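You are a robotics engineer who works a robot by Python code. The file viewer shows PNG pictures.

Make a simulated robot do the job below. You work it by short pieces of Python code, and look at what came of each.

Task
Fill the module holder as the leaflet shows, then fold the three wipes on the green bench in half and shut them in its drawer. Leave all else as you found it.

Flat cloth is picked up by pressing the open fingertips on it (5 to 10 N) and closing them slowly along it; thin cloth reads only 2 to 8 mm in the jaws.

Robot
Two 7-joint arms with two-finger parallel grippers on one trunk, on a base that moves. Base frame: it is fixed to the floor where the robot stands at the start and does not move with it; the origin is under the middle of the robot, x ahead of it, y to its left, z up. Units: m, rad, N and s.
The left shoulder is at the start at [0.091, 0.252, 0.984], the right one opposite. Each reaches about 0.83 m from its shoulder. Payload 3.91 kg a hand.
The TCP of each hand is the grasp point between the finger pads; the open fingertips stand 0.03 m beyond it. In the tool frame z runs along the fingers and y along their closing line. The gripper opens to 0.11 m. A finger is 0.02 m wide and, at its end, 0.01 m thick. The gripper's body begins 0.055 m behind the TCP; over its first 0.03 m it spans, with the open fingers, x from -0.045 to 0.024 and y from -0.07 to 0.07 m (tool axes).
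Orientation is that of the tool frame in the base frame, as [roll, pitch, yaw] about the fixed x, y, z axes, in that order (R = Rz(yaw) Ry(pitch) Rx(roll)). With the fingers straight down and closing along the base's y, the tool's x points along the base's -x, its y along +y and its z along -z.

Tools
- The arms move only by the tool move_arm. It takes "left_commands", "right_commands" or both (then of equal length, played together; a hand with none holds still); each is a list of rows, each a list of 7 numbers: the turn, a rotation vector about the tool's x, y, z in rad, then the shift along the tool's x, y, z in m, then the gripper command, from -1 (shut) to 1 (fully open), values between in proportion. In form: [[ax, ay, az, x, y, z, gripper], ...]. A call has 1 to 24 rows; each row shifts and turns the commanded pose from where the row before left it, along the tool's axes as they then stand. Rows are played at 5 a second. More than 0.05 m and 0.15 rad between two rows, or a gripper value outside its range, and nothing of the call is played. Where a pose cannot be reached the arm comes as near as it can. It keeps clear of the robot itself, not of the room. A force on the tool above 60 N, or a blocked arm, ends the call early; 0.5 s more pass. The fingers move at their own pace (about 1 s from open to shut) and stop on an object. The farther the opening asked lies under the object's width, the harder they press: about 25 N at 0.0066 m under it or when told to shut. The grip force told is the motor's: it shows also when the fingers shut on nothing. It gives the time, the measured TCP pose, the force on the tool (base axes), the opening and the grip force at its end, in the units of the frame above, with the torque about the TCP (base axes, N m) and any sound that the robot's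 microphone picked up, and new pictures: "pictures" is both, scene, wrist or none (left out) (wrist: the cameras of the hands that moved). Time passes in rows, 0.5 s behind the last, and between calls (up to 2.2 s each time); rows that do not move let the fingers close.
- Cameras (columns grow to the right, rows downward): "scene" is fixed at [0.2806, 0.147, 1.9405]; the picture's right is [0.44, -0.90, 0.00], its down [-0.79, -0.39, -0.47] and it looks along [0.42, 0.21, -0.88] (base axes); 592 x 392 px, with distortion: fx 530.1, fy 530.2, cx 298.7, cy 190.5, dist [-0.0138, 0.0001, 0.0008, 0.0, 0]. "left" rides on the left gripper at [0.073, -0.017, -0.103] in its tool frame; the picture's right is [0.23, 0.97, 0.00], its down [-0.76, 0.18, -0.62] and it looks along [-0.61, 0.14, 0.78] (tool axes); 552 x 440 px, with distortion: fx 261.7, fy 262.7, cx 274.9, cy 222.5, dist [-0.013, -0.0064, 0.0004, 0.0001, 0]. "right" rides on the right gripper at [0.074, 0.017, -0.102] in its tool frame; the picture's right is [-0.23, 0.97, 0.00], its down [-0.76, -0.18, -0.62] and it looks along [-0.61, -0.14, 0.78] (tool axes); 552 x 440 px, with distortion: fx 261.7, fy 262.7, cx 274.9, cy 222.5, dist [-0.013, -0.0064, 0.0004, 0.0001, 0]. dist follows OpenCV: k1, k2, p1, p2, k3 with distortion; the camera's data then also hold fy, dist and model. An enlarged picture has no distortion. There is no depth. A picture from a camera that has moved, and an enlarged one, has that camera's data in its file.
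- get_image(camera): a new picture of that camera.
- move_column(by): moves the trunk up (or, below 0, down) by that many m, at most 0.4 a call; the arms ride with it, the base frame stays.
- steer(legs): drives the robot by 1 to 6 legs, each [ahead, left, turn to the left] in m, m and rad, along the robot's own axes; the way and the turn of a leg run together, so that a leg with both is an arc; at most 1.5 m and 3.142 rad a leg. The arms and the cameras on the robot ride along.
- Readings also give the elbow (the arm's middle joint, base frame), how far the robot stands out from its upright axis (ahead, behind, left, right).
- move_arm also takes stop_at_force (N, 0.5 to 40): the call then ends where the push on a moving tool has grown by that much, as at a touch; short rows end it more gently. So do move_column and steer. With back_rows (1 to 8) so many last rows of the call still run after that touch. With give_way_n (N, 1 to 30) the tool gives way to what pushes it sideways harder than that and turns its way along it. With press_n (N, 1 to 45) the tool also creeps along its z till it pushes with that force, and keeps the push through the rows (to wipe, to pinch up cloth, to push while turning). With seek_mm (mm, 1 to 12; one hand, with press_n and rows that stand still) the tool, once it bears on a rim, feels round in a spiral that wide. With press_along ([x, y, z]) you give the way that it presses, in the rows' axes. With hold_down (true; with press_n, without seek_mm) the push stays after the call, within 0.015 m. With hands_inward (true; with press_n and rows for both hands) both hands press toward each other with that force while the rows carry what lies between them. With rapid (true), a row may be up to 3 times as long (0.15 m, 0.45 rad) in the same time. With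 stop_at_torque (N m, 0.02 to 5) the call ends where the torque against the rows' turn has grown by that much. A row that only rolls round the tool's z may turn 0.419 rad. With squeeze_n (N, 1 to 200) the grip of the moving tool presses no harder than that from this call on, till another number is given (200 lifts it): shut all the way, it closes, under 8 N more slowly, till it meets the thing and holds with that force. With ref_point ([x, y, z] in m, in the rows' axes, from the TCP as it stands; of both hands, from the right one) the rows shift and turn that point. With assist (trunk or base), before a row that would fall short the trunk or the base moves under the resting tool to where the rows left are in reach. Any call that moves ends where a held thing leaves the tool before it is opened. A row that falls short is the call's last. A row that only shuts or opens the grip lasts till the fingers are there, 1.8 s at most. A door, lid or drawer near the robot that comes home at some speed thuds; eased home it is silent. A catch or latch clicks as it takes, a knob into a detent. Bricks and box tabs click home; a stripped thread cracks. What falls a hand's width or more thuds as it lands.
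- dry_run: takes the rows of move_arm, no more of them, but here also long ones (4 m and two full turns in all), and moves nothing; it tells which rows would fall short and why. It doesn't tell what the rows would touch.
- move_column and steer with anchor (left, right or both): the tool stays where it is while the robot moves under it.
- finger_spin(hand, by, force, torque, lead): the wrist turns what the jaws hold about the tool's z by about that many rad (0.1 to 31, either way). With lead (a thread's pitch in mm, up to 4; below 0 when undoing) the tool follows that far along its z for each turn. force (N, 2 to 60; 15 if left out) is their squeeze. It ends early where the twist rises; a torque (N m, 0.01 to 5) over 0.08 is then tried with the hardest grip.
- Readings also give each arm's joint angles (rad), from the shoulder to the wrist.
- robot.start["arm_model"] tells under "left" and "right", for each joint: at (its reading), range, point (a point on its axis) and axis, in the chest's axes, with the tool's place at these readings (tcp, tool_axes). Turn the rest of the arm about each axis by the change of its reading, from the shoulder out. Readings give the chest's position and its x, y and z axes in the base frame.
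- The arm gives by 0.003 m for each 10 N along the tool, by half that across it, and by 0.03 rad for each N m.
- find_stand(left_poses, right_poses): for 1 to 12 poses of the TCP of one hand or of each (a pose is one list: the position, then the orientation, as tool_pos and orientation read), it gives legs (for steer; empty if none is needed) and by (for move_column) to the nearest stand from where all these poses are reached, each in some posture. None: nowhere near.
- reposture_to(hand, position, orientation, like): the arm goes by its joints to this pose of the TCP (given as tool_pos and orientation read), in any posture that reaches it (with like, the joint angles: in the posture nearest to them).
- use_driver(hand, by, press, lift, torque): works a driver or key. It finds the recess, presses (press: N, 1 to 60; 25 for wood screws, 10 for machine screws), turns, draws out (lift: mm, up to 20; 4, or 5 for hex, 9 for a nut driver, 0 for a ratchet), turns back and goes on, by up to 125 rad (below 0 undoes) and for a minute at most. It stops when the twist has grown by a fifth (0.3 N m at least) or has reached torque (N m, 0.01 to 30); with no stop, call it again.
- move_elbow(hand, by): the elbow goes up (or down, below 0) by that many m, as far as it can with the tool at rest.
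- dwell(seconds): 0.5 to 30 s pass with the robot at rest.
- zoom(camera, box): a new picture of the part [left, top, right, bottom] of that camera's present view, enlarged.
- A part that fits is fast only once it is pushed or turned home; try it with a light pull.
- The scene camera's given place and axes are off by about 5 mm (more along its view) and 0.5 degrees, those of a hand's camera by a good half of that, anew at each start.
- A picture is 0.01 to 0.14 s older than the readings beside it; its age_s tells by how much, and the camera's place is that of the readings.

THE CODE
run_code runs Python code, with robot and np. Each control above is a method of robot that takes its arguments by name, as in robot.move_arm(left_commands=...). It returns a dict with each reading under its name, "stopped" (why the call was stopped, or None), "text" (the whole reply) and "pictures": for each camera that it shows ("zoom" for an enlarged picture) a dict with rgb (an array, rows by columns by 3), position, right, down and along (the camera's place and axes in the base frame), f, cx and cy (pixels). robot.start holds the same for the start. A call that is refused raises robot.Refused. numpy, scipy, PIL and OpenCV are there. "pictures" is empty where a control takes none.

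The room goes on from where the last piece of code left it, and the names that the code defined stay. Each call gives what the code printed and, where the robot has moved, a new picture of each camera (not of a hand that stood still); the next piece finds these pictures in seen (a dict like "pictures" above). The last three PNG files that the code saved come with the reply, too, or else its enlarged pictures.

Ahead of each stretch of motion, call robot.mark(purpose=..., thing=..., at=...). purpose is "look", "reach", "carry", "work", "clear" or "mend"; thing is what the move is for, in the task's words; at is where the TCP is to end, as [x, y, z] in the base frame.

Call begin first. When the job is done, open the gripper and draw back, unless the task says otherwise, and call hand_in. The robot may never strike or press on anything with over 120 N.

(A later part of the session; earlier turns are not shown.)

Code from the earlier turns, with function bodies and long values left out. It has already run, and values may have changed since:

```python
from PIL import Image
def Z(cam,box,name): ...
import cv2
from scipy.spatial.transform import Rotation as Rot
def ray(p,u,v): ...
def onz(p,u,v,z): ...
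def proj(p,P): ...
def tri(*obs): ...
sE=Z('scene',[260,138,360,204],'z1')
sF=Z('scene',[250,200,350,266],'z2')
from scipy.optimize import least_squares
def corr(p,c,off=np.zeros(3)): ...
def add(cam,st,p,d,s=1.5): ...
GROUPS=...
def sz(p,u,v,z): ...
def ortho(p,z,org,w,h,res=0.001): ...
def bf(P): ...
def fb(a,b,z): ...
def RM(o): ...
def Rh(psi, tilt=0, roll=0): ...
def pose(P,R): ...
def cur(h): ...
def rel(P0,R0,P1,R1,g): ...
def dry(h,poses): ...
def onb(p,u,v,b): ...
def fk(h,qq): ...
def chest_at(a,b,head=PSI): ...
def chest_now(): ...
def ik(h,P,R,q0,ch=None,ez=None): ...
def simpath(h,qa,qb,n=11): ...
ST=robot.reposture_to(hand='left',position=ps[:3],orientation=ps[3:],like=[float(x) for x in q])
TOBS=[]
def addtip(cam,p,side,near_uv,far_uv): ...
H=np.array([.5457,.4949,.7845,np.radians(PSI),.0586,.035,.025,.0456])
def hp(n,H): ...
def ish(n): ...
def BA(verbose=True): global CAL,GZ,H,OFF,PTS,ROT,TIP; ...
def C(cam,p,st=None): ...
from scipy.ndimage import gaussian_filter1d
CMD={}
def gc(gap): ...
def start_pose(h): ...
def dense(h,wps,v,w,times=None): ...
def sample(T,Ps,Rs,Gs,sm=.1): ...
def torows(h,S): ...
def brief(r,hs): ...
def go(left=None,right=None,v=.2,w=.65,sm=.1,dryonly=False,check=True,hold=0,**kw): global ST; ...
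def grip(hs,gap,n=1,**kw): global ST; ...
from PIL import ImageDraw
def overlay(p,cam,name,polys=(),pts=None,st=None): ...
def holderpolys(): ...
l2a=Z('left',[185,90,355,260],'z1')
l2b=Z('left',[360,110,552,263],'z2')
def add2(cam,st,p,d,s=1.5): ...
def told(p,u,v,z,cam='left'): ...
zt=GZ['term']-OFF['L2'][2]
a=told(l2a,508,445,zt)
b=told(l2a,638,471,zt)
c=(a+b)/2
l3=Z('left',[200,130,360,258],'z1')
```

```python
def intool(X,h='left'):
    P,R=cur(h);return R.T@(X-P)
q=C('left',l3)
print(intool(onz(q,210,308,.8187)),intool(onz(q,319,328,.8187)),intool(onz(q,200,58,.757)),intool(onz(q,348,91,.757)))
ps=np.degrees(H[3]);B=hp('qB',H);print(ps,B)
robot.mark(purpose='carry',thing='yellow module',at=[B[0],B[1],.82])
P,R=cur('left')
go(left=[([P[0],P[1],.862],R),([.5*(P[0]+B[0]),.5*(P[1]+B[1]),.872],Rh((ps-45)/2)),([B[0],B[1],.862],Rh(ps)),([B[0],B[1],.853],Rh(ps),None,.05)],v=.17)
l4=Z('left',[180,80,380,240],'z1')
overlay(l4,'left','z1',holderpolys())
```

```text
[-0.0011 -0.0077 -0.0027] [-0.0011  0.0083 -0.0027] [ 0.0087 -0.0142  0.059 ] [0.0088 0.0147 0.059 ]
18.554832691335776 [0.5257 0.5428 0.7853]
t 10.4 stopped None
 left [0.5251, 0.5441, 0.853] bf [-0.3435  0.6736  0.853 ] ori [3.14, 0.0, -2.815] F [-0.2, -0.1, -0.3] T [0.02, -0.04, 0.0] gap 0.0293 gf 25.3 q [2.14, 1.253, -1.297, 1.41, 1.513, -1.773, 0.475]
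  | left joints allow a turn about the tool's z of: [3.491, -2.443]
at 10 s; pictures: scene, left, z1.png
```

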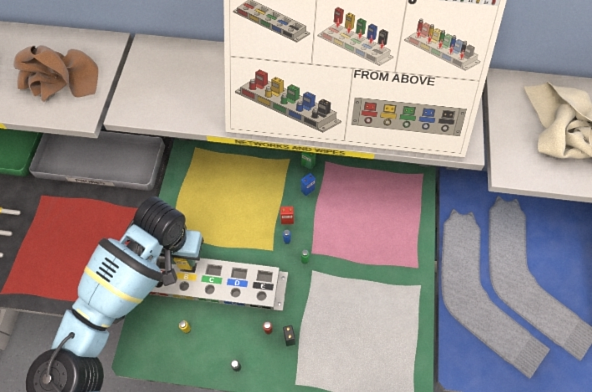

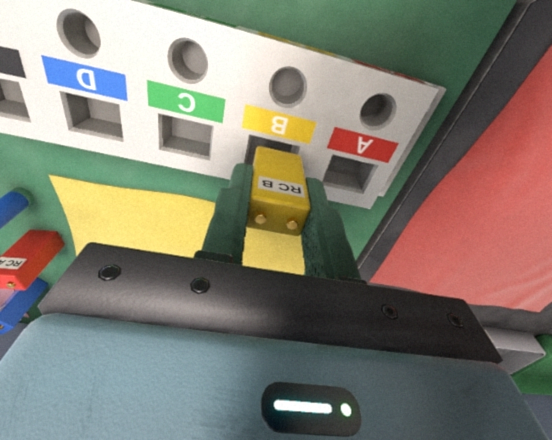

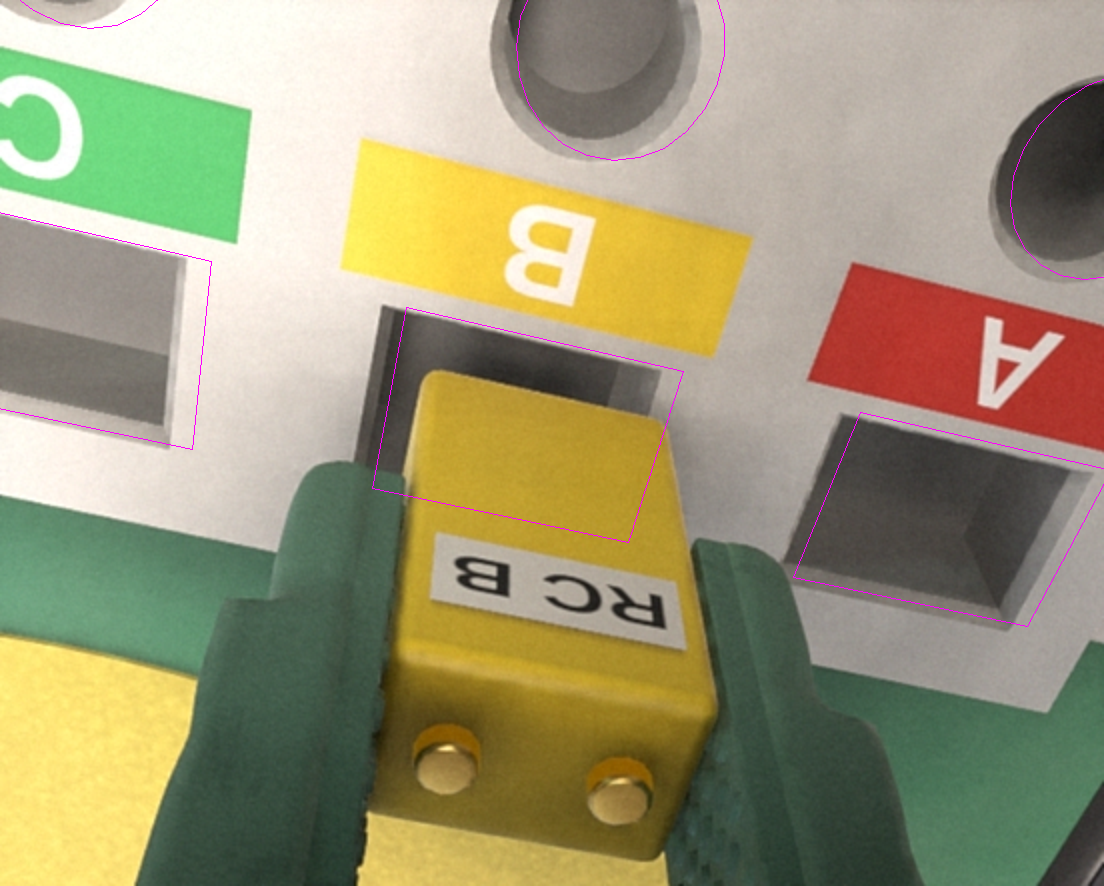

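```python
l4b=Z('left',[30,0,240,168],'z2')
l4c=Z('left',[260,55,460,215],'z3')
overlay(l4b,'left','z2',holderpolys());overlay(l4c,'left','z3',holderpolys(),PTS)
```

```text
at 10 s; pictures: z2.png, z3.png
```

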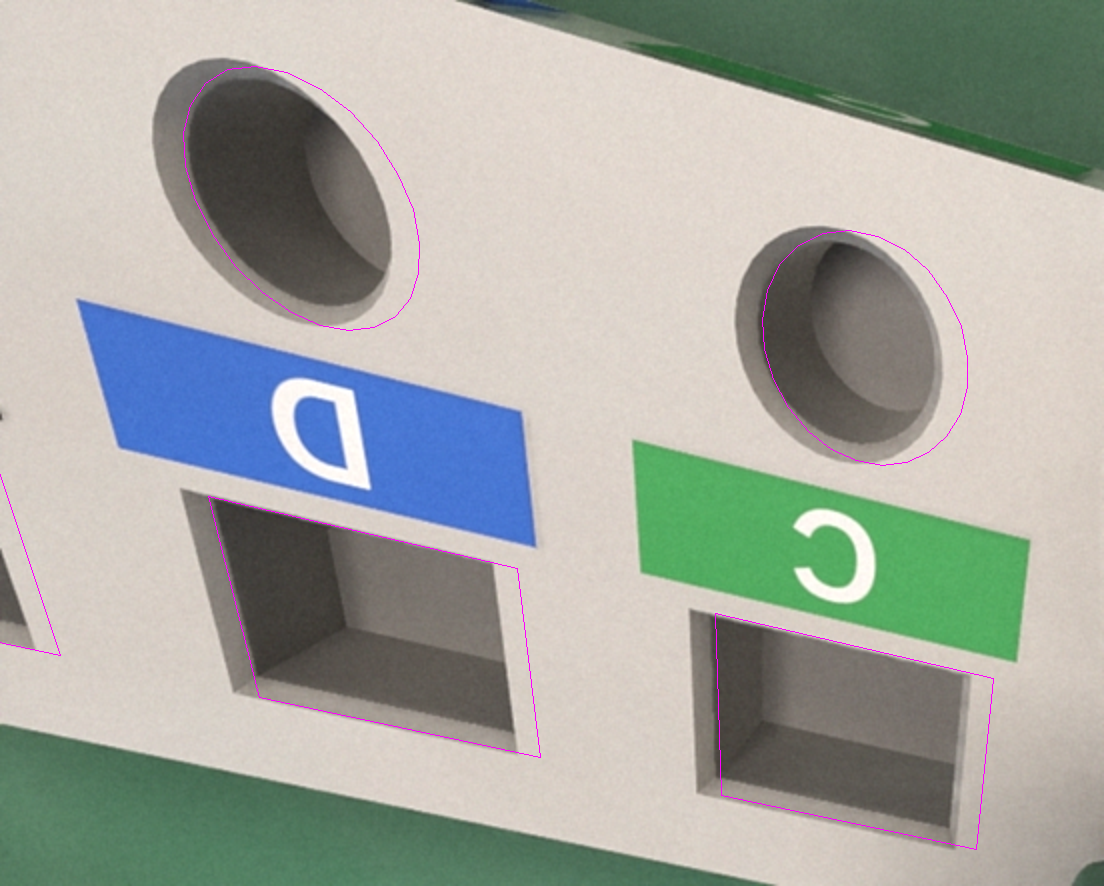

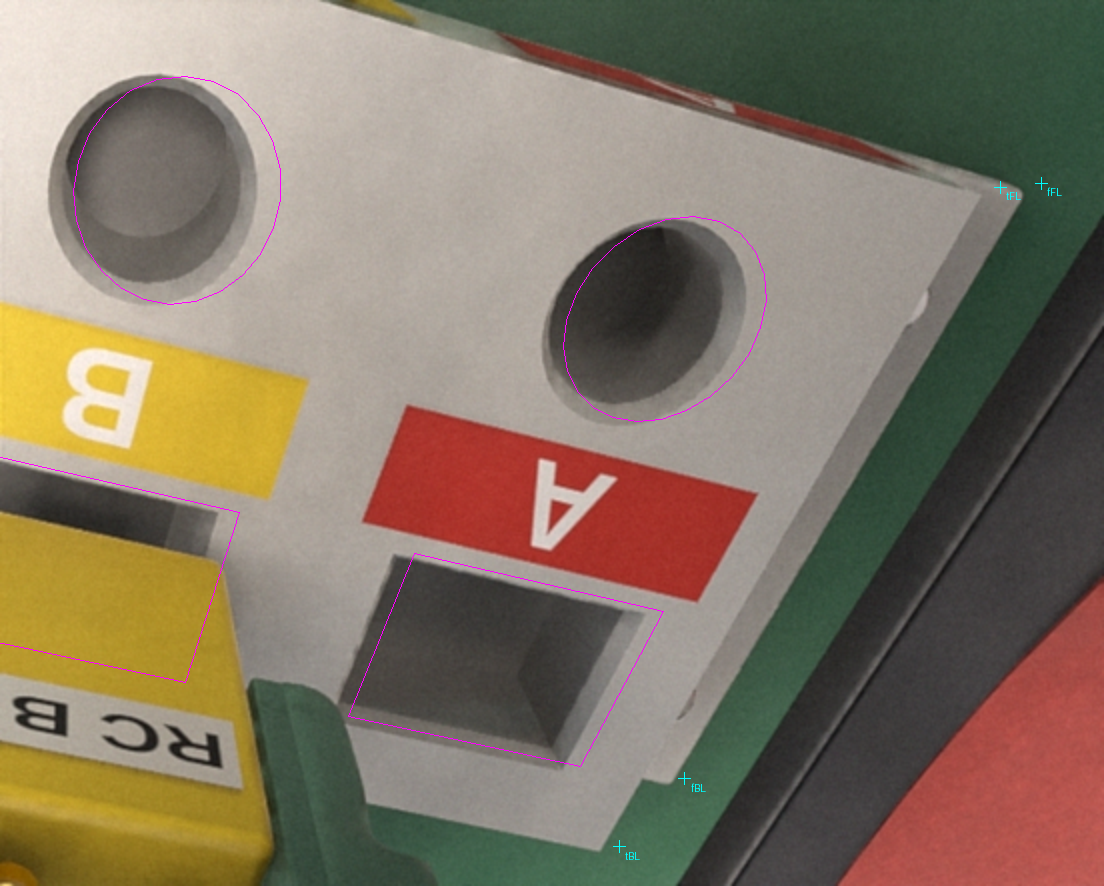

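```python
add2('left','L4',l4b,{'qDfr':(181,489),'qDbr':(234,693),'qDbl':(516,753),'qDfl':(493,563),'qCfr':(690,609),'qCbr':(697,794),'qCbl':(954,847),'qCfl':(970,675)},1)
add2('left','L4',l4c,{'qAfr':(393,555),'qAbl':(563,769),'qAfl':(644,613),'qBfl':(218,512),'tFL':(980,197),'fFL':(1024,192),'tBL':(601,851),'fBL':(668,785),'hB':(153,189.5),'hA':(644,321.5)},1)
add2('left','L4',l4,{'qBfr':(383,305),'qBfl':(661,370),'qAfr':(841,414)},1)
BA()
q=C('left',l4b,'L4');e1=np.array([np.sin(H[3]),-np.cos(H[3]),0]);e2=np.array([np.cos(H[3]),np.sin(H[3]),0])
def hl(p,u,v,k,z=None,st='L4'):
    X=onz(C('left',p,st),(u-.5)/2,(v-.5)/2,H[2] if z is None else z)-hp('q'+k,H);return np.round([X@e1,X@e2],4)
print([hl(l4b,*uv,'D') for uv in[(77,299),(521,411),(536,547),(119,447)]])
print([hl(l4b,*uv,'C') for uv in[(632,439),(1030,540),(1017,661),(641,573)]])
print([hl(l4c,*uv,'A') for uv in[(407,405),(757,493),(697,601),(363,521)]])
for z in(.758,.760,.762,.764): print(z,hl(l4b,347,628,'D',z),hl(l4b,763,721,'C',z),hl(l4c,145,236,'B',z),hl(l4c,220,165,'B',z))
for z in(.782,.783,.784):print(z,hl(l4b,258,678,'D',z),hl(l4b,719,778,'C',z),hl(l4b,950,827,'C',z))
```

```text
cost 35.578200071463556 bad []
tipres [-0.2416 -1.4032 -0.4047 -1.1428 -0.1027  0.9155 -1.0555 -0.3159  3.5173  1.565  -0.7887 -0.2258  0.2088  1.5871] [0.0097 0.0297 0.0004]
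{'scene': array([ 0.002 ,  0.0045,  0.0093, -0.0143,  0.0025,  0.0094]), 'left': array([-0.001 , -0.0032, -0.0025, -0.0048, -0.001 , -0.0021]), 'right': array([-0.004 , -0.0006,  0.0026, -0.0005, -0.0081,  0.0016])}
{'L0': array([ 0.0014, -0.0009,  0.0019]), 'L1': array([-0.    ,  0.0003, -0.0002]), 'L2': array([-0.0002,  0.0006,  0.    ]), 'L4': array([-0.0007,  0.0017, -0.0005]), 'R0': array([-0.0002, -0.0012, -0.0004])}
{'L0': array([-0.0015, -0.0005,  0.0056]), 'L1': array([-0.0015,  0.0004, -0.0026]), 'L2': array([-0.002 ,  0.0012, -0.0021]), 'L4': array([ 0.0013,  0.0001, -0.0031]), 'R0': array([-0.0003, -0.0038,  0.0009])}
{'term': np.float64(0.8189105362429493), 'fl': np.float64(0.760826062139705), 'scr': np.float64(0.7638055440177534), 'cap': np.float64(0.809297164841662), 'top': np.float64(0.7856922826596421)}
H [0.5444 0.4865 0.7857 0.3225 0.0581 0.0347 0.0246 0.0454]
[array([ 0.0231, -0.0304]), array([-0.0228, -0.0304]), array([-0.0228, -0.0155]), array([ 0.0231, -0.0155])]
[array([ 0.0232, -0.0304]), array([-0.0229, -0.0303]), array([-0.0229, -0.0156]), array([ 0.0231, -0.0153])]
[array([ 0.0228, -0.0303]), array([-0.0231, -0.0303]), array([-0.0231, -0.0155]), array([ 0.0228, -0.0155])]
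0.758 [0.0181 0.0128] [0.017  0.0127] [-0.0029 -0.0349] [-0.0098 -0.045 ]
0.76 [0.0169 0.0119] [0.0164 0.0118] [-0.0027 -0.0353] [-0.0095 -0.0453]
0.762 [0.0157 0.011 ] [0.0158 0.0108] [-0.0025 -0.0357] [-0.0093 -0.0456]
0.764 [0.0145 0.0101] [0.0152 0.0099] [-0.0023 -0.0362] [-0.009  -0.0459]
0.782 [0.0163 0.0115] [0.0157 0.0114] [-0.0159  0.0112]
0.783 [0.0156 0.011 ] [0.0154 0.0109] [-0.016   0.0107]
0.784 [0.015  0.0104] [0.0151 0.0104] [-0.0162  0.0101]
at 10 s; pictures: none, as the robot has not moved
```

```python
from scipy.ndimage import map_coordinates
HL=dict(pitch=H[4],hy=-H[7])
def hframe(x): # x: centre of slot C (3), rotvec(3) about nominal
    return x[:3],Rot.from_rotvec(x[3:]).as_matrix()@np.stack([e1,e2,[0,0,1.]],1)
def hX(x,L): c,R=hframe(x);return c+np.atleast_2d(L)@R.T
def hloc(k,hole=False): return np.array([('ABCDE'.index(k)-2)*HL['pitch'],HL['hy'] if hole else 0,0])
def label_samples():
    L=[];N=[]
    for k in 'ABCDE':
        c=hloc(k)
        for t in np.linspace(-.021,.021,15):
            L+=[c+[t,-.0303,0],c+[t,-.0155,0]];N+=[[0,-1,0],[0,1,0]]
        for t in np.linspace(-.029,-.017,7):
            L+=[c+[-.023,t,0],c+[.023,t,0]];N+=[[-1,0,0],[1,0,0]]
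    return np.array(L),np.array(N,float)
LS,LN=label_samples()
def fit_holder(pics,cam='left',x0=None,name='h'):
    x=np.r_[H[:3],0,0,0] if x0 is None else np.array(x0);xs=x.copy()
    Q=[C(cam,p) if cam else p for p in pics]
    for it,rng in enumerate((.006,.003,.0015,.001)):
        M=[]
        for q in Q:
            im=q['rgb'].astype(float).min(2);im=cv2.GaussianBlur(im,(0,0),.8);Hh,W=im.shape
            ts=np.linspace(-rng-.001,rng+.001,81)
            for l,n in zip(LS,LN):
                uv=proj(q,hX(x,l+ts[:,None]*n))
                if uv.min()<2 or uv[:,0].max()>W-3 or uv[:,1].max()>Hh-3: continue
                pr=map_coordinates(im,[uv[:,1],uv[:,0]],order=1);g=np.gradient(gaussian_filter1d(pr,1))
                g[np.abs(ts)>rng]=0;i=g.argmax();k=max(2,int(.0008/(ts[1]-ts[0])))
                hi,lo=pr[min(i+k,80)],pr[max(i-k,0)]
                if hi<90 or hi-lo<45: continue
                sl=slice(max(i-k,0),i+k+1);ww=np.clip(g[sl]-.3*g[i],0,None);t=(ww@ts[sl])/ww.sum()
                M.append((q,l,n,proj(q,hX(x,l+t*n))[0]))
        O=np.array([ray(q,*uv)[0] for q,l,n,uv in M]);Dd=np.array([ray(q,*uv)[1] for q,l,n,uv in M]);Lm=np.array([m[1] for m in M]);Nm=np.array([m[2] for m in M])
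        def f(x):
            c,R=hframe(x);o=(O-c)@R;d=Dd@R;X=o-d*(o[:,2]/d[:,2])[:,None]
            return np.r_[((X-Lm)*Nm).sum(1)/.0002,(x[:3]-xs[:3])/.005,(x[3:]-xs[3:])/[.004,.004,.02]]
        s=least_squares(f,x,loss='cauchy',f_scale=(4,2,1,1)[it],x_scale=[1e-3]*3+[1e-2]*3);x=s.x
    r=np.abs(s.fun[:len(M)]);print('holder fit',x,'n',len(M),'inl',(r<1.5).sum(),'med mm',round(float(np.median(r)*.2),3))
    return x
def hpolys(x):
    o=[]
    for k in 'ABCDE':
        o.append(hX(x,hloc(k)+np.array([[-1,1,0],[1,1,0],[1,-1,0],[-1,-1,0],[-1,1,0]])*[.01735,.0123,0]))
        o.append(hX(x,hloc(k,1)+.0113*np.array([[np.cos(t),np.sin(t),0] for t in np.linspace(0,2*np.pi,25)])))
    return o
def boxpolys(c,R,w=.0149,d=.0099,h=.0585):
    # c bottom centre, R columns: width, depth, up
    b=np.array([[-w,-d,0],[w,-d,0],[w,d,0],[-w,d,0],[-w,-d,0]]);t=b+[0,0,h]
    return [c+b@R.T,c+t@R.T]+[c+np.array([b[i],t[i]])@R.T for i in range(4)]
xh=fit_holder([l4,l4b,l4c])
print(H[:3]-OFF['L4'])
P,R=cur('left');inh=np.array([-.0012,.0003,.059])
Rm=np.stack([-R[:,1],-R[:,0],-R[:,2]],1)
overlay(l4,'left','z1',hpolys(xh)+boxpolys(P+R@inh,Rm))
tgt=hX(xh,hloc('B'))[0];print(tgt,P+R@inh,bf(tgt-P-R@inh),np.degrees(H[3]+xh[5]))
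```

```text
holder fit [ 0.545   0.4849  0.7866  0.007  -0.008  -0.0023] n 261 inl 261 med mm 0.018
[0.545  0.4848 0.7862]
[0.5267 0.54   0.7869] [0.5261 0.5449 0.794 ] [ 0.0048 -0.001  -0.0071] 18.34113607867629
at 10 s; pictures: z1.png
```

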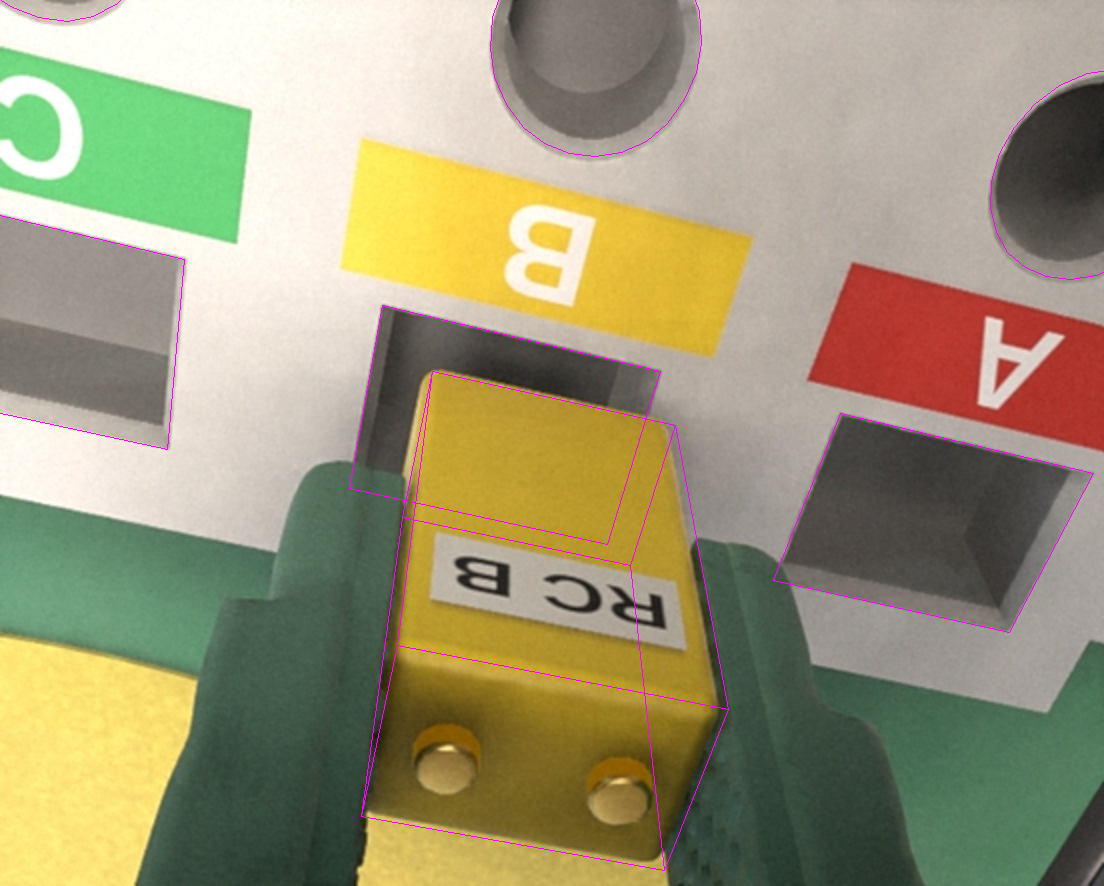

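```python
inh=np.array([-.0012,0,.059])
d=tgt-P-R@inh;Pc,Rc=CMD['left']
Rn=Rh(np.degrees(H[3]+xh[5]))
T=Pc+[d[0],d[1],0]
go(left=[([T[0],T[1],.849],Rn),([T[0],T[1],.8185],Rn)],v=.03,sm=.04,stop_at_force=8)
print(bf(tgt-cur('left')[0]-cur('left')[1]@inh))
```

```text
t 12.3 stopped None
 left [0.5255, 0.5388, 0.8218] bf [-0.3383  0.6723  0.8218] ori [3.138, 0.002, -2.819] F [-0.3, 0.4, 6.6] T [0.07, 0.04, 0.0] gap 0.0293 gf 24.9 q [2.072, 1.26, -1.306, 1.438, 1.508, -1.696, 0.49]
  | left joints allow a turn about the tool's z of: [3.491, -2.443]
[-0.0006  0.0002  0.0241]
at 12 s; pictures: scene, left
```

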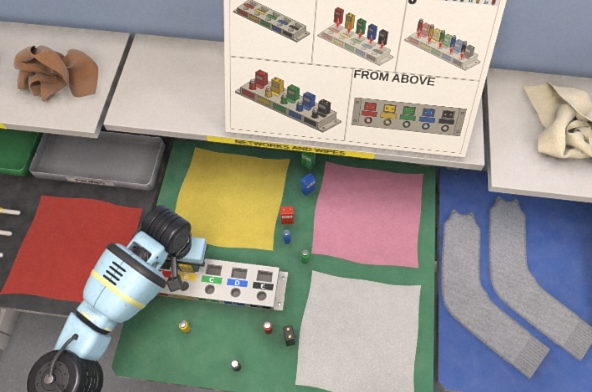

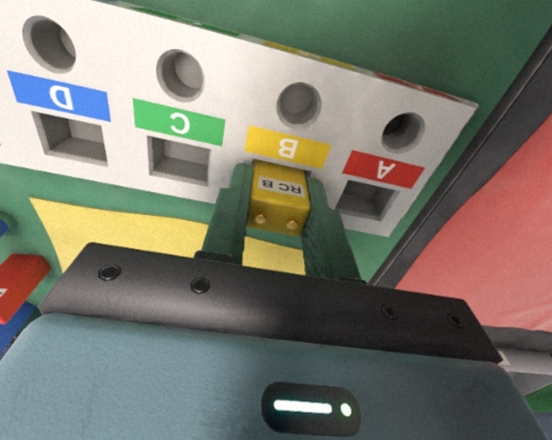

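```python
robot.mark(purpose='clear',thing='yellow module',at=[.5255,.5388,.87])
grip('left',.046)
c=(PTS['k1']+PTS['k2'])/2-OFF['L2'];d=PTS['k1']-PTS['k2'];psk=np.degrees(np.arctan2(d[1],d[0]))-90;c[1]-=.001;print(c,psk)
P,R=CMD['left']
robot.mark(purpose='reach',thing='black module',at=[c[0],c[1],.816])
go(left=[([P[0],P[1],.872],R,.046,.12),([c[0],c[1],.872],Rh(psk),.048),([c[0],c[1],.858],Rh(psk),.048,.08)],v=.2)
l5=Z('left',[185,90,355,260],'z1')
overlay(l5,'left','z1',[],PTS)
```

```text
t 13.3 stopped None
 left [0.5255, 0.5387, 0.8207] bf [-0.3382  0.6723  0.8207] ori [3.139, 0.0, -2.819] F [-0.2, 0.1, 0.0] T [-0.02, -0.02, 0.0] gap 0.0463 gf 0.0 q [2.07, 1.26, -1.306, 1.438, 1.51, -1.698, 0.49]
  | left_mean force: [-0.22, 0.1, 0.28]
  | right_mean force: [0.54, 0.34, -0.41]
  | left joints allow a turn about the tool's z of: [3.491, -2.443]
[0.4866 0.267  0.8188] -50.79564211216683
t 16.6 stopped None
 left [0.4859, 0.2673, 0.8578] bf [-0.0945  0.5465  0.8578] ori [3.142, -0.006, 2.255] F [0.0, 0.3, 0.2] T [-0.05, 0.0, -0.01] gap 0.0463 gf 0.1 q [2.133, 0.955, -1.278, 1.983, 1.625, -1.805, 0.143]
  | left joints allow a turn about the tool's z of: [3.142, -2.793]
at 17 s; pictures: scene, left, z1.png
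```

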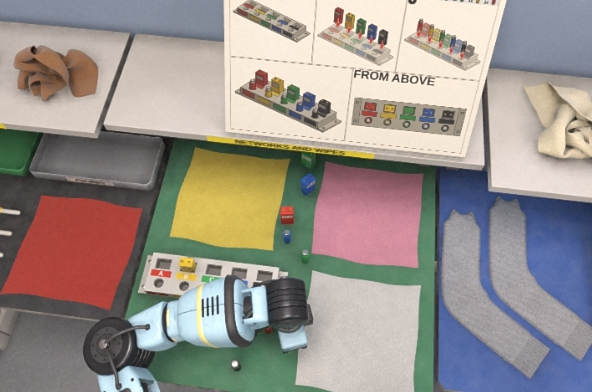

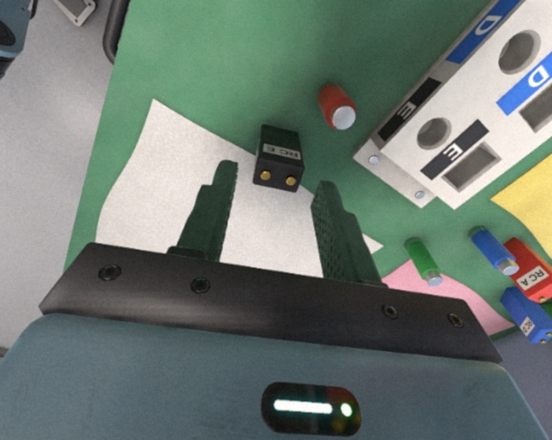

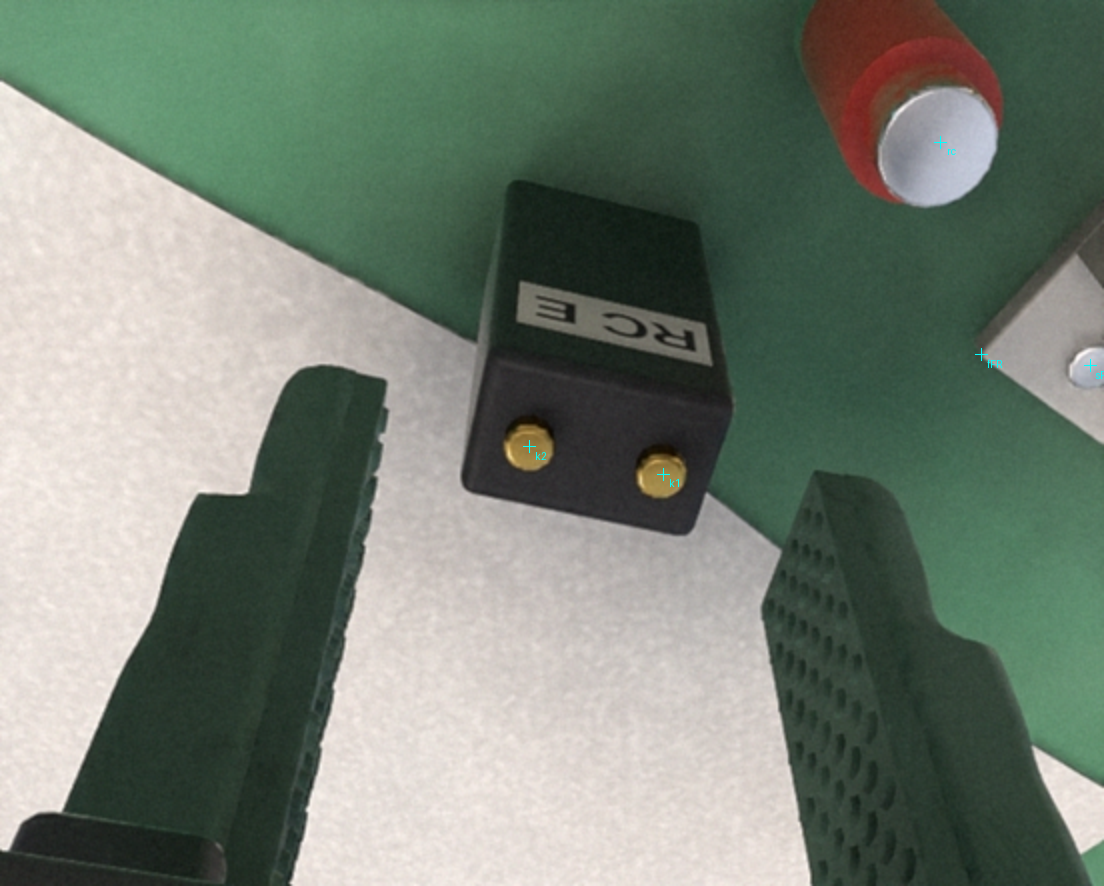

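```python
l5b=Z('left',[390,210,552,350],'z2')
add2('left','L5',l5,{'k2':(528,447),'k1':(661,475),'rc':(937,146),'sFR':(1090,368)})
a=told(l5,528,447,.8187);b=told(l5,661,475,.8187);c=(a+b)/2;psk=np.degrees(np.arctan2(*(b-a)[1::-1]))-90;print(c,psk)
def lag(h='left'): return CMD[h][0]-cur(h)[0]
T=c+lag()
go(left=[([T[0],T[1],.816],Rh(psk),.046)],v=.08)
grip('left',0.0)
l6=Z('left',[200,130,360,258],'z3')
zgrip=cur('left')[0][2]
E=hX(xh,hloc('E'))[0];ps=np.degrees(H[3]+xh[5])
robot.mark(purpose='carry',thing='black module',at=[E[0],E[1],.822])
P,R=CMD['left']
go(left=[([P[0],P[1],.876],R),([.5*(P[0]+E[0]),.5*(P[1]+E[1]),.878],Rh((ps+psk)/2)),([E[0],E[1],.868],Rh(ps)),([E[0],E[1],.853],Rh(ps),None,.06)],v=.17)
def look_holder(name='z1',inh=None,box=(180,80,380,240),x0=None):
    pics=[robot.zoom(camera='left',box=b)['pictures']['zoom'] for b in(list(box),[20,0,280,208],[270,30,530,238])]
    x=fit_holder(pics,x0=x0)
    return x,pics
xh,pics=look_holder(x0=xh)
P,R=cur('left');inh=np.array([-.0004,0,zgrip-.757]);Rm=np.stack([-R[:,1],-R[:,0],-R[:,2]],1)
overlay(pics[0],'left','z1',hpolys(xh)+boxpolys(P+R@inh,Rm))
print(bf(hX(xh,hloc('E'))[0]-P-R@inh))
```

```text
[0.4864 0.2683 0.8187] -50.85316977328943
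t 17.9 stopped None
 left [0.4869, 0.269, 0.8159] bf [-0.0958  0.548   0.8159] ori [-3.14, -0.004, 2.257] F [0.1, -0.3, 0.3] T [0.03, 0.01, 0.0] gap 0.0463 gf 0.1 q [2.049, 0.97, -1.306, 1.997, 1.545, -1.733, 0.127]
  | left joints allow a turn about the tool's z of: [3.142, -2.793]
t 18.7 stopped None
 left [0.4864, 0.2687, 0.816] bf [-0.0957  0.5474  0.816 ] ori [-3.14, -0.004, 2.257] F [0.0, -0.3, 0.1] T [0.02, 0.05, 0.0] gap 0.0294 gf 24.9 q [2.049, 0.97, -1.306, 1.998, 1.545, -1.733, 0.129]
  | left_mean force: [-0.1, -0.16, 0.24]
  | right_mean force: [0.45, 0.15, -0.37]
  | left joints allow a turn about the tool's z of: [3.142, -2.793]
t 22.1 stopped None
 left [0.582, 0.3753, 0.8528] bf [-0.1653  0.6725  0.8528] ori [-3.14, -0.003, -2.817] F [-0.1, -0.1, -0.4] T [0.01, -0.02, 0.0] gap 0.0293 gf 24.8 q [2.145, 0.944, -1.3, 1.496, 1.518, -1.787, 0.866]
  | left joints allow a turn about the tool's z of: [3.84, -2.094]
holder fit [ 0.5447  0.4857  0.7872  0.007  -0.0076 -0.0013] n 238 inl 238 med mm 0.021
[-0.0005 -0.0007 -0.0071]
at 22 s; pictures: scene, left, z2.png, z3.png, z1.png
```

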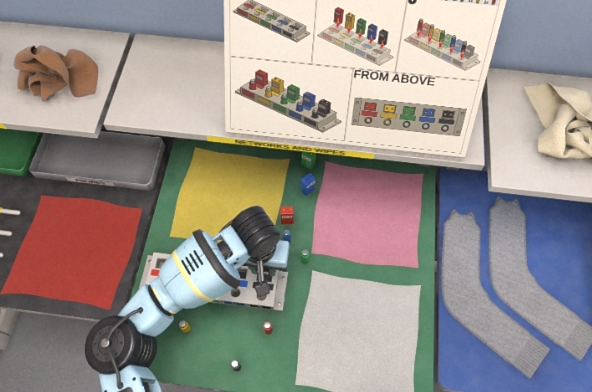

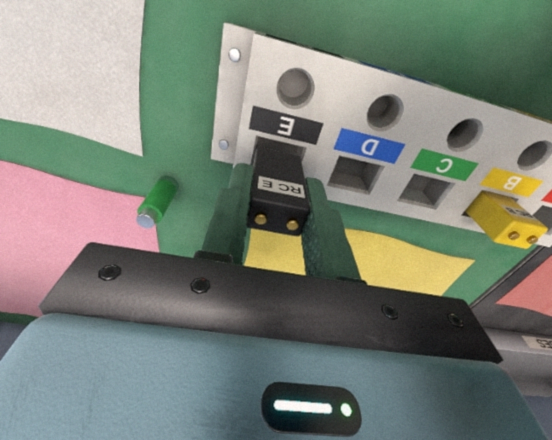

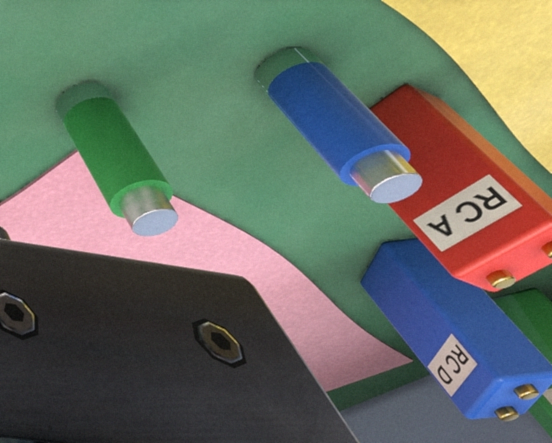

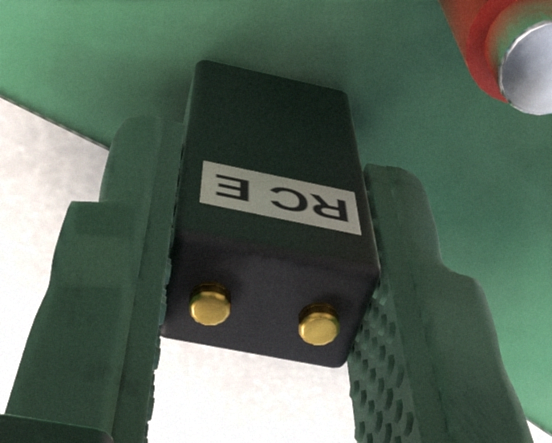

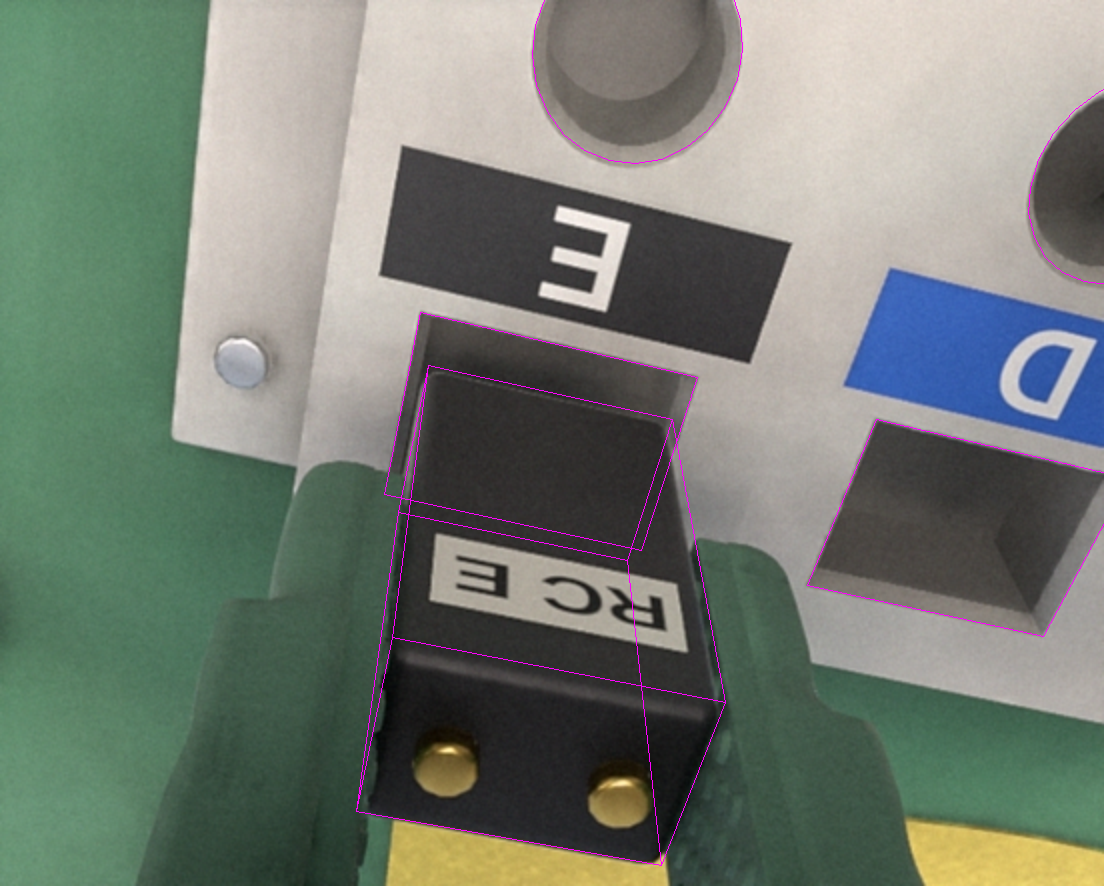

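```python
def insert(tgt,inh,Rn,depth=.0241,v=.03):
    P,R=cur('left');d=tgt-P-Rn@inh;Pc=CMD['left'][0];T=Pc+d
    go(left=[([T[0],T[1],T[2]+.003],Rn),([T[0],T[1],T[2]-depth-.002],Rn)],v=v,sm=.04,stop_at_force=8)
    P,R=cur('left');e=tgt-P-R@inh;print('left over (a,b,depth)',bf(e));return e[2]
inh=np.array([-.0012,0,.059])
dep=insert(hX(xh,hloc('E'))[0],inh,Rh(np.degrees(H[3]+xh[5])))
if dep>.022:
    robot.mark(purpose='clear',thing='black module',at=[.582,.375,.9])
    grip('left',.046)
```

```text
t 23.9 stopped None
 left [0.58, 0.3747, 0.8215] bf [-0.1654  0.6704  0.8215] ori [-3.14, -0.002, -2.819] F [-0.1, 0.5, 4.3] T [0.02, 0.01, -0.01] gap 0.0293 gf 24.5 q [2.082, 0.956, -1.306, 1.518, 1.492, -1.73, 0.869]
  | left joints allow a turn about the tool's z of: [3.84, -2.094]
left over (a,b,depth) [-0.0004  0.0005  0.0242]
t 24.9 stopped None
 left [0.58, 0.3747, 0.8215] bf [-0.1654  0.6704  0.8215] ori [-3.14, -0.004, -2.819] F [0.0, 0.0, 0.2] T [0.0, 0.0, 0.0] gap 0.0463 gf 0.1 q [2.082, 0.956, -1.304, 1.518, 1.492, -1.731, 0.869]
  | left_mean force: [-0.02, 0.18, 0.26]
  | right_mean force: [0.55, 0.68, -0.12]
  | left joints allow a turn about the tool's z of: [3.84, -2.094]
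at 25 s; pictures: scene, left
```

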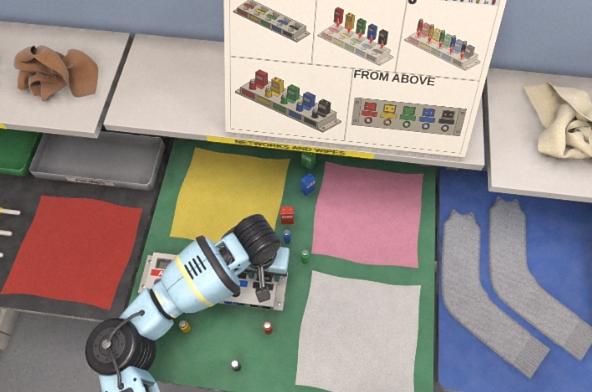

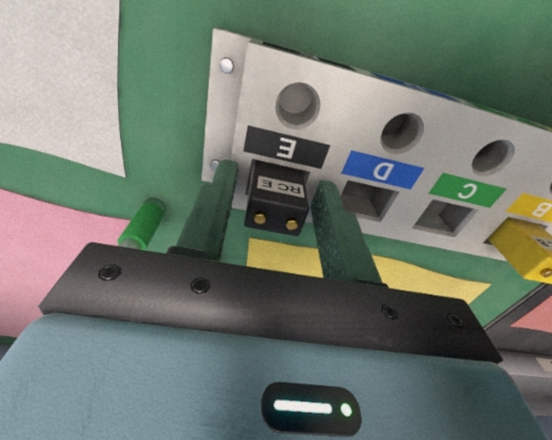

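```python
add('left','L5',l5b,{'gc':(155,222),'bc':(396,189),'r2':(502,281),'b1':(526,393),'b2':(507,415)},2)
add('scene','S',sF,{'gc':(325.5,311),'bc':(216.5,191),'r1':(197,59),'r2':(238.5,58)})
add('scene','S',sE,{'b1':(269,252),'b2':(300,229),'g2':(305,92)})
GROUPS['term']+=['r1','r2','b1','b2','g2']
BA()
for n in('gc','bc','r1','r2','b1','b2','g2','rc','kc','yc'):print(n,PTS[n],bf(PTS[n]))
sI=Z('scene',[80,90,200,170],'z1');sJ=Z('scene',[410,130,530,210],'z2');sK=Z('scene',[90,290,240,392],'z3')
```

```text
cost 36.67932740215537 bad []
tipres [-0.2508 -1.3472 -0.4124 -1.0605 -0.057   0.8787 -1.1515 -0.4549  3.5658  1.5896 -0.6835 -0.2095  0.2558  1.5689] [0.0097 0.0297 0.0004]
{'scene': array([ 0.0023,  0.0047,  0.0086, -0.0139,  0.0024,  0.0094]), 'left': array([-0.0011, -0.0034, -0.0026, -0.0062, -0.0004, -0.002 ]), 'right': array([-0.0043, -0.0006,  0.003 , -0.0008, -0.0077,  0.0017])}
{'L0': array([ 0.0014, -0.001 ,  0.0017]), 'L1': array([ 0.0001,  0.0002, -0.0003]), 'L2': array([-0.0001,  0.0006, -0.0001]), 'L4': array([-0.0005,  0.0017, -0.0005]), 'L5': array([-0.0003,  0.0002,  0.0004]), 'R0': array([-0.0002, -0.0013, -0.0005])}
{'L0': array([-0.0017, -0.0007,  0.0056]), 'L1': array([-0.0012,  0.0004, -0.0022]), 'L2': array([-0.0017,  0.001 , -0.0019]), 'L4': array([ 0.0015, -0.0003, -0.0033]), 'L5': array([-0.001 ,  0.0012, -0.0001]), 'R0': array([-0.0004, -0.0037,  0.0009])}
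{'term': np.float64(0.8185633117397505), 'fl': np.float64(0.7607416617658123), 'scr': np.float64(0.7637475419120422), 'cap': np.float64(0.8092063302302712), 'top': np.float64(0.7856055234587466)}
H [0.5446 0.4865 0.7856 0.3226 0.0581 0.0347 0.0246 0.0454]
gc [0.6633 0.3154 0.8092] [-0.0823  0.7299  0.8092]
bc [0.6896 0.3743 0.8092] [-0.1294  0.7739  0.8092]
r1 [0.7327 0.4039 0.8186] [-0.1433  0.8243  0.8186]
r2 [0.7401 0.3895 0.8186] [-0.1273  0.8266  0.8186]
b1 [0.8246 0.3905 0.8185] [-0.1007  0.9068  0.8185]
b2 [0.8396 0.3838 0.8185] [-0.0895  0.9188  0.8185]
g2 [0.8989 0.4093 0.8186] [-0.0943  0.9832  0.8186]
rc [0.4826 0.318  0.8092] [-0.1435  0.5599  0.8092]
kc [0.3844 0.342  0.8092] [-0.1982  0.4749  0.8092]
yc [0.4068 0.4797 0.8092] [-0.3211  0.5408  0.8092]
at 25 s; pictures: z1.png, z2.png, z3.png
```

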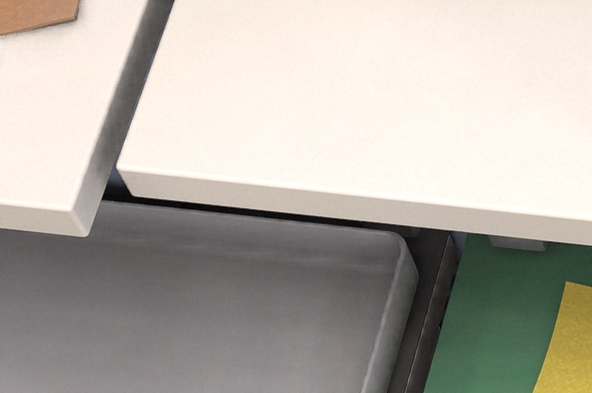

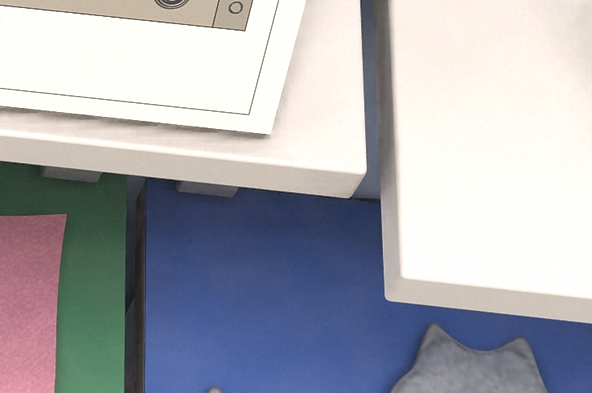

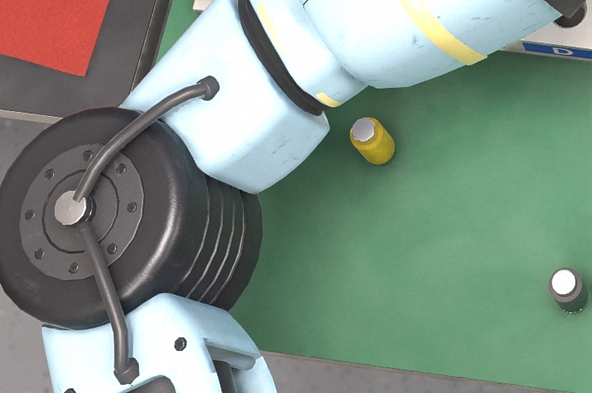

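```python
# re-base the bench axes on the refined holder heading
PSI=float(np.degrees(H[3]));ex=np.array([np.sin(H[3]),-np.cos(H[3]),0]);ey=np.array([np.cos(H[3]),np.sin(H[3]),0])
print(PSI,'bench sides',bf(sz(sI,467,236,.757)),bf(sz(sI,424,391,.757)),bf(sz(sJ,126,177,.757)),bf(sz(sJ,125,390,.757)),'posts',bf(sz(sI,493,247,.757)),bf(sz(sJ,98,182,.757)))
for z in(1.05,1.1,1.13,1.16): print(z,bf(sz(sI,132,196,z)),bf(sz(sJ,350,197,z)))
for n in('gc','bc','r1','r2','b1','b2','g2','rc','kc','yc'):print(n,bf(PTS[n]))
print([bf(hp('q'+k,H)) for k in 'ACE'],bf(hp('hC',H)))
G=np.array([sz(sE,u,v,.757) for u,v in[(246,165),(304,189),(327,153)]]);print(G,bf((G[0]+G[2])/2))
def Rb(psi,tilt=0,roll=0): return Rh(psi+PSI,tilt,roll)
q0=np.array(ST['left_joint angles'])
for a0,b0 in((0,.26),(-.05,.26),(-.05,.3),(-.12,.3)):
  ch=chest_at(a0,b0);print('stand',a0,b0)
  for n,P,R in[('grn',fb(-.095,.985,.816),Rb(-19,15)),('grn up',fb(-.095,.985,.88),Rb(-19,15)),('blu',fb(-.091,.914,.88),Rb(47,0)),('red',fb(-.128,.827,.816),Rb(9)),('A',fb(-.404,.67,.822),Rb(0)),('C',fb(-.288,.67,.822),Rb(0,15)),('hD',fb(-.23,.625,.822),Rb(0)),('hC',fb(-.288,.625,.822),Rb(0))]:
    q,e,el=ik('left',P,R,q0,ch,ez=.97);print(' ',n,q,round(e,4),bf(el))
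```

```text
18.482134996221465 bench sides [-0.4677  1.0218  0.757 ] [-0.4679  0.9256  0.757 ] [0.2115 1.0214 0.757 ] [0.212  0.8983 0.757 ] posts [-0.4523  1.0167  0.757 ] [0.1971 1.0166 0.757 ]
1.05 [-0.5026  0.8468  1.05  ] [0.2331 0.8463 1.05  ]
1.1 [-0.4768  0.8165  1.1   ] [0.2172 0.816  1.1   ]
1.13 [-0.4613  0.7983  1.13  ] [0.2076 0.7978 1.13  ]
1.16 [-0.4458  0.7801  1.16  ] [0.198  0.7797 1.16  ]
gc [-0.0889  0.7291  0.8092]
bc [-0.1364  0.7727  0.8092]
r1 [-0.1508  0.823   0.8186]
r2 [-0.1348  0.8254  0.8186]
b1 [-0.1089  0.9059  0.8185]
b2 [-0.0978  0.9179  0.8185]
g2 [-0.1032  0.9823  0.8186]
rc [-0.1486  0.5585  0.8092]
kc [-0.2025  0.473   0.8092]
yc [-0.326   0.5379  0.8092]
[array([-0.405 ,  0.6707,  0.7856]), array([-0.2888,  0.6707,  0.7856]), array([-0.1725,  0.6707,  0.7856])] [-0.2888  0.6253  0.7856]
[[0.8889 0.4314 0.757 ]
 [0.8889 0.4038 0.757 ]
 [0.9094 0.4024 0.757 ]] [-0.1104  0.9849  0.757 ]
stand 0 0.26
  grn [ 2.1498  0.159  -1.3594  0.8612  1.305  -1.4378  0.3459] 0.0 [-0.2796  0.6816  0.97  ]
  grn up [ 2.1191  0.076  -0.9624  0.812   0.9958 -1.6723  0.2586] 0.0 [-0.2566  0.6827  0.9706]
  blu [ 2.1243  0.1172 -1.0439  0.9712  1.189  -1.9375  1.5706] 0.0 [-0.269   0.6823  0.9703]
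  red [ 2.1507  0.4792 -1.4207  1.5737  1.5184 -1.6936  1.2353] 0.0 [-0.3828  0.6564  0.97  ]
  A [ 1.8384  1.4286 -1.0769  2.1566  1.5976 -1.7041  0.7079] 0.0 [-0.5792  0.4193  0.9704]
  C [ 2.0484  1.2452 -1.3061  2.4473  1.3813 -1.5819  1.1742] 0.0 [-0.5601  0.4794  0.97  ]
  hD [ 2.1054  1.0285 -1.3432  2.4355  1.6412 -1.7012  1.3963] 0.0 [-0.5246  0.5427  0.97  ]
  hC [ 2.0467  1.2341 -1.279   2.431   1.6404 -1.7012  1.1845] 0.0 [-0.5587  0.4826  0.97  ]
stand -0.05 0.26
  grn [ 2.146   0.0097 -1.314   0.7185  1.2461 -1.4431  0.3461] 0.0 [-0.2801  0.6819  0.9701]
  grn up [ 2.1065 -0.1078 -0.763   0.6565  0.7569 -1.6861  0.2168] 0.0 [-0.2494  0.6784  0.9714]
  blu [ 2.1172 -0.043  -0.95    0.833   1.053  -1.9485  1.5563] 0.0 [-0.2672  0.6808  0.9705]
  red [ 2.1535  0.3492 -1.4234  1.4993  1.5085 -1.6945  1.2903] 0.0 [-0.3918  0.6706  0.97  ]
  A [ 1.9906  1.3266 -1.23    2.224   1.6069 -1.7043  0.8817] 0.0 [-0.6199  0.4534  0.9701]
  C [ 2.103   1.0662 -1.3652  2.4537  1.3676 -1.628   1.3543] 0.0 [-0.5817  0.5324  0.9699]
  hD [ 2.1292  0.8425 -1.3745  2.4061  1.636  -1.7017  1.5535] 0.0 [-0.5339  0.5898  0.97  ]
  hC [ 2.1     1.0579 -1.3368  2.4374  1.6416 -1.7012  1.3687] 0.0 [-0.5802  0.5346  0.97  ]
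stand -0.05 0.3
  grn [ 2.1538  0.1572 -1.4062  1.0619  1.3089 -1.4562  0.553 ] 0.0 [-0.3287  0.7217  0.97  ]
  grn up [ 2.1294  0.0957 -1.1075  1.0225  1.1227 -1.6795  0.4833] 0.0 [-0.3109  0.7226  0.9703]
  blu [ 2.1303  0.0986 -1.1239  1.1304  1.2984 -1.9279  1.7755] 0.0 [-0.3117  0.7226  0.9702]
  red [ 2.1533  0.4046 -1.4319  1.6798  1.5316 -1.6923  1.4171] 0.0 [-0.4094  0.7052  0.97  ]
  A [ 1.8559  1.4196 -1.0879  2.3598  1.6284 -1.7013  0.9221] 0.0 [-0.6285  0.4623  0.9703]
  C [ 2.0723  1.0625 -1.3092  2.4833  1.4585 -1.6829  1.3854] 0.0165 [-0.5812  0.5728  0.9658]
  hD [ 2.1232  0.8297 -1.3597  2.4833  1.691  -1.7157  1.6492] 0.0085 [-0.5308  0.6327  0.9687]
  hC [ 2.0798  1.0635 -1.3062  2.4833  1.7167 -1.7271  1.4177] 0.014 [-0.5814  0.5727  0.9673]
stand -0.12 0.3
  grn [ 2.1499 -0.0601 -1.3658  0.8388  1.2514 -1.4602  0.5412] 0.0 [-0.3265  0.7194  0.9701]
  grn up [ 2.1168 -0.1463 -0.9585  0.7881  0.92   -1.6913  0.4382] 0.0 [-0.303   0.7153  0.9707]
  blu [ 2.1206 -0.1346 -1.0188  0.9029  1.1282 -1.9426  1.7389] 0.0 [-0.3058  0.7159  0.9703]
  red [ 2.1559  0.2076 -1.4343  1.5357  1.5134 -1.694   1.4689] 0.0 [-0.4153  0.72    0.97  ]
  A [ 2.0566  1.2121 -1.2906  2.4155  1.6376 -1.7015  1.1911] 0.0 [-0.6756  0.5294  0.97  ]
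  C [ 2.1273  0.78   -1.385   2.4833  1.4142 -1.7334  1.6627] 0.0089 [-0.5883  0.6437  0.9681]
  hD [ 2.1459  0.5702 -1.3979  2.4395  1.642  -1.7011  1.8601] 0.0 [-0.5303  0.6832  0.97  ]
  hC [ 2.1288  0.7845 -1.3675  2.4833  1.6814 -1.7121  1.6934] 0.0065 [-0.5895  0.6428  0.969 ]
at 25 s; pictures: none, as the robot has not moved
```

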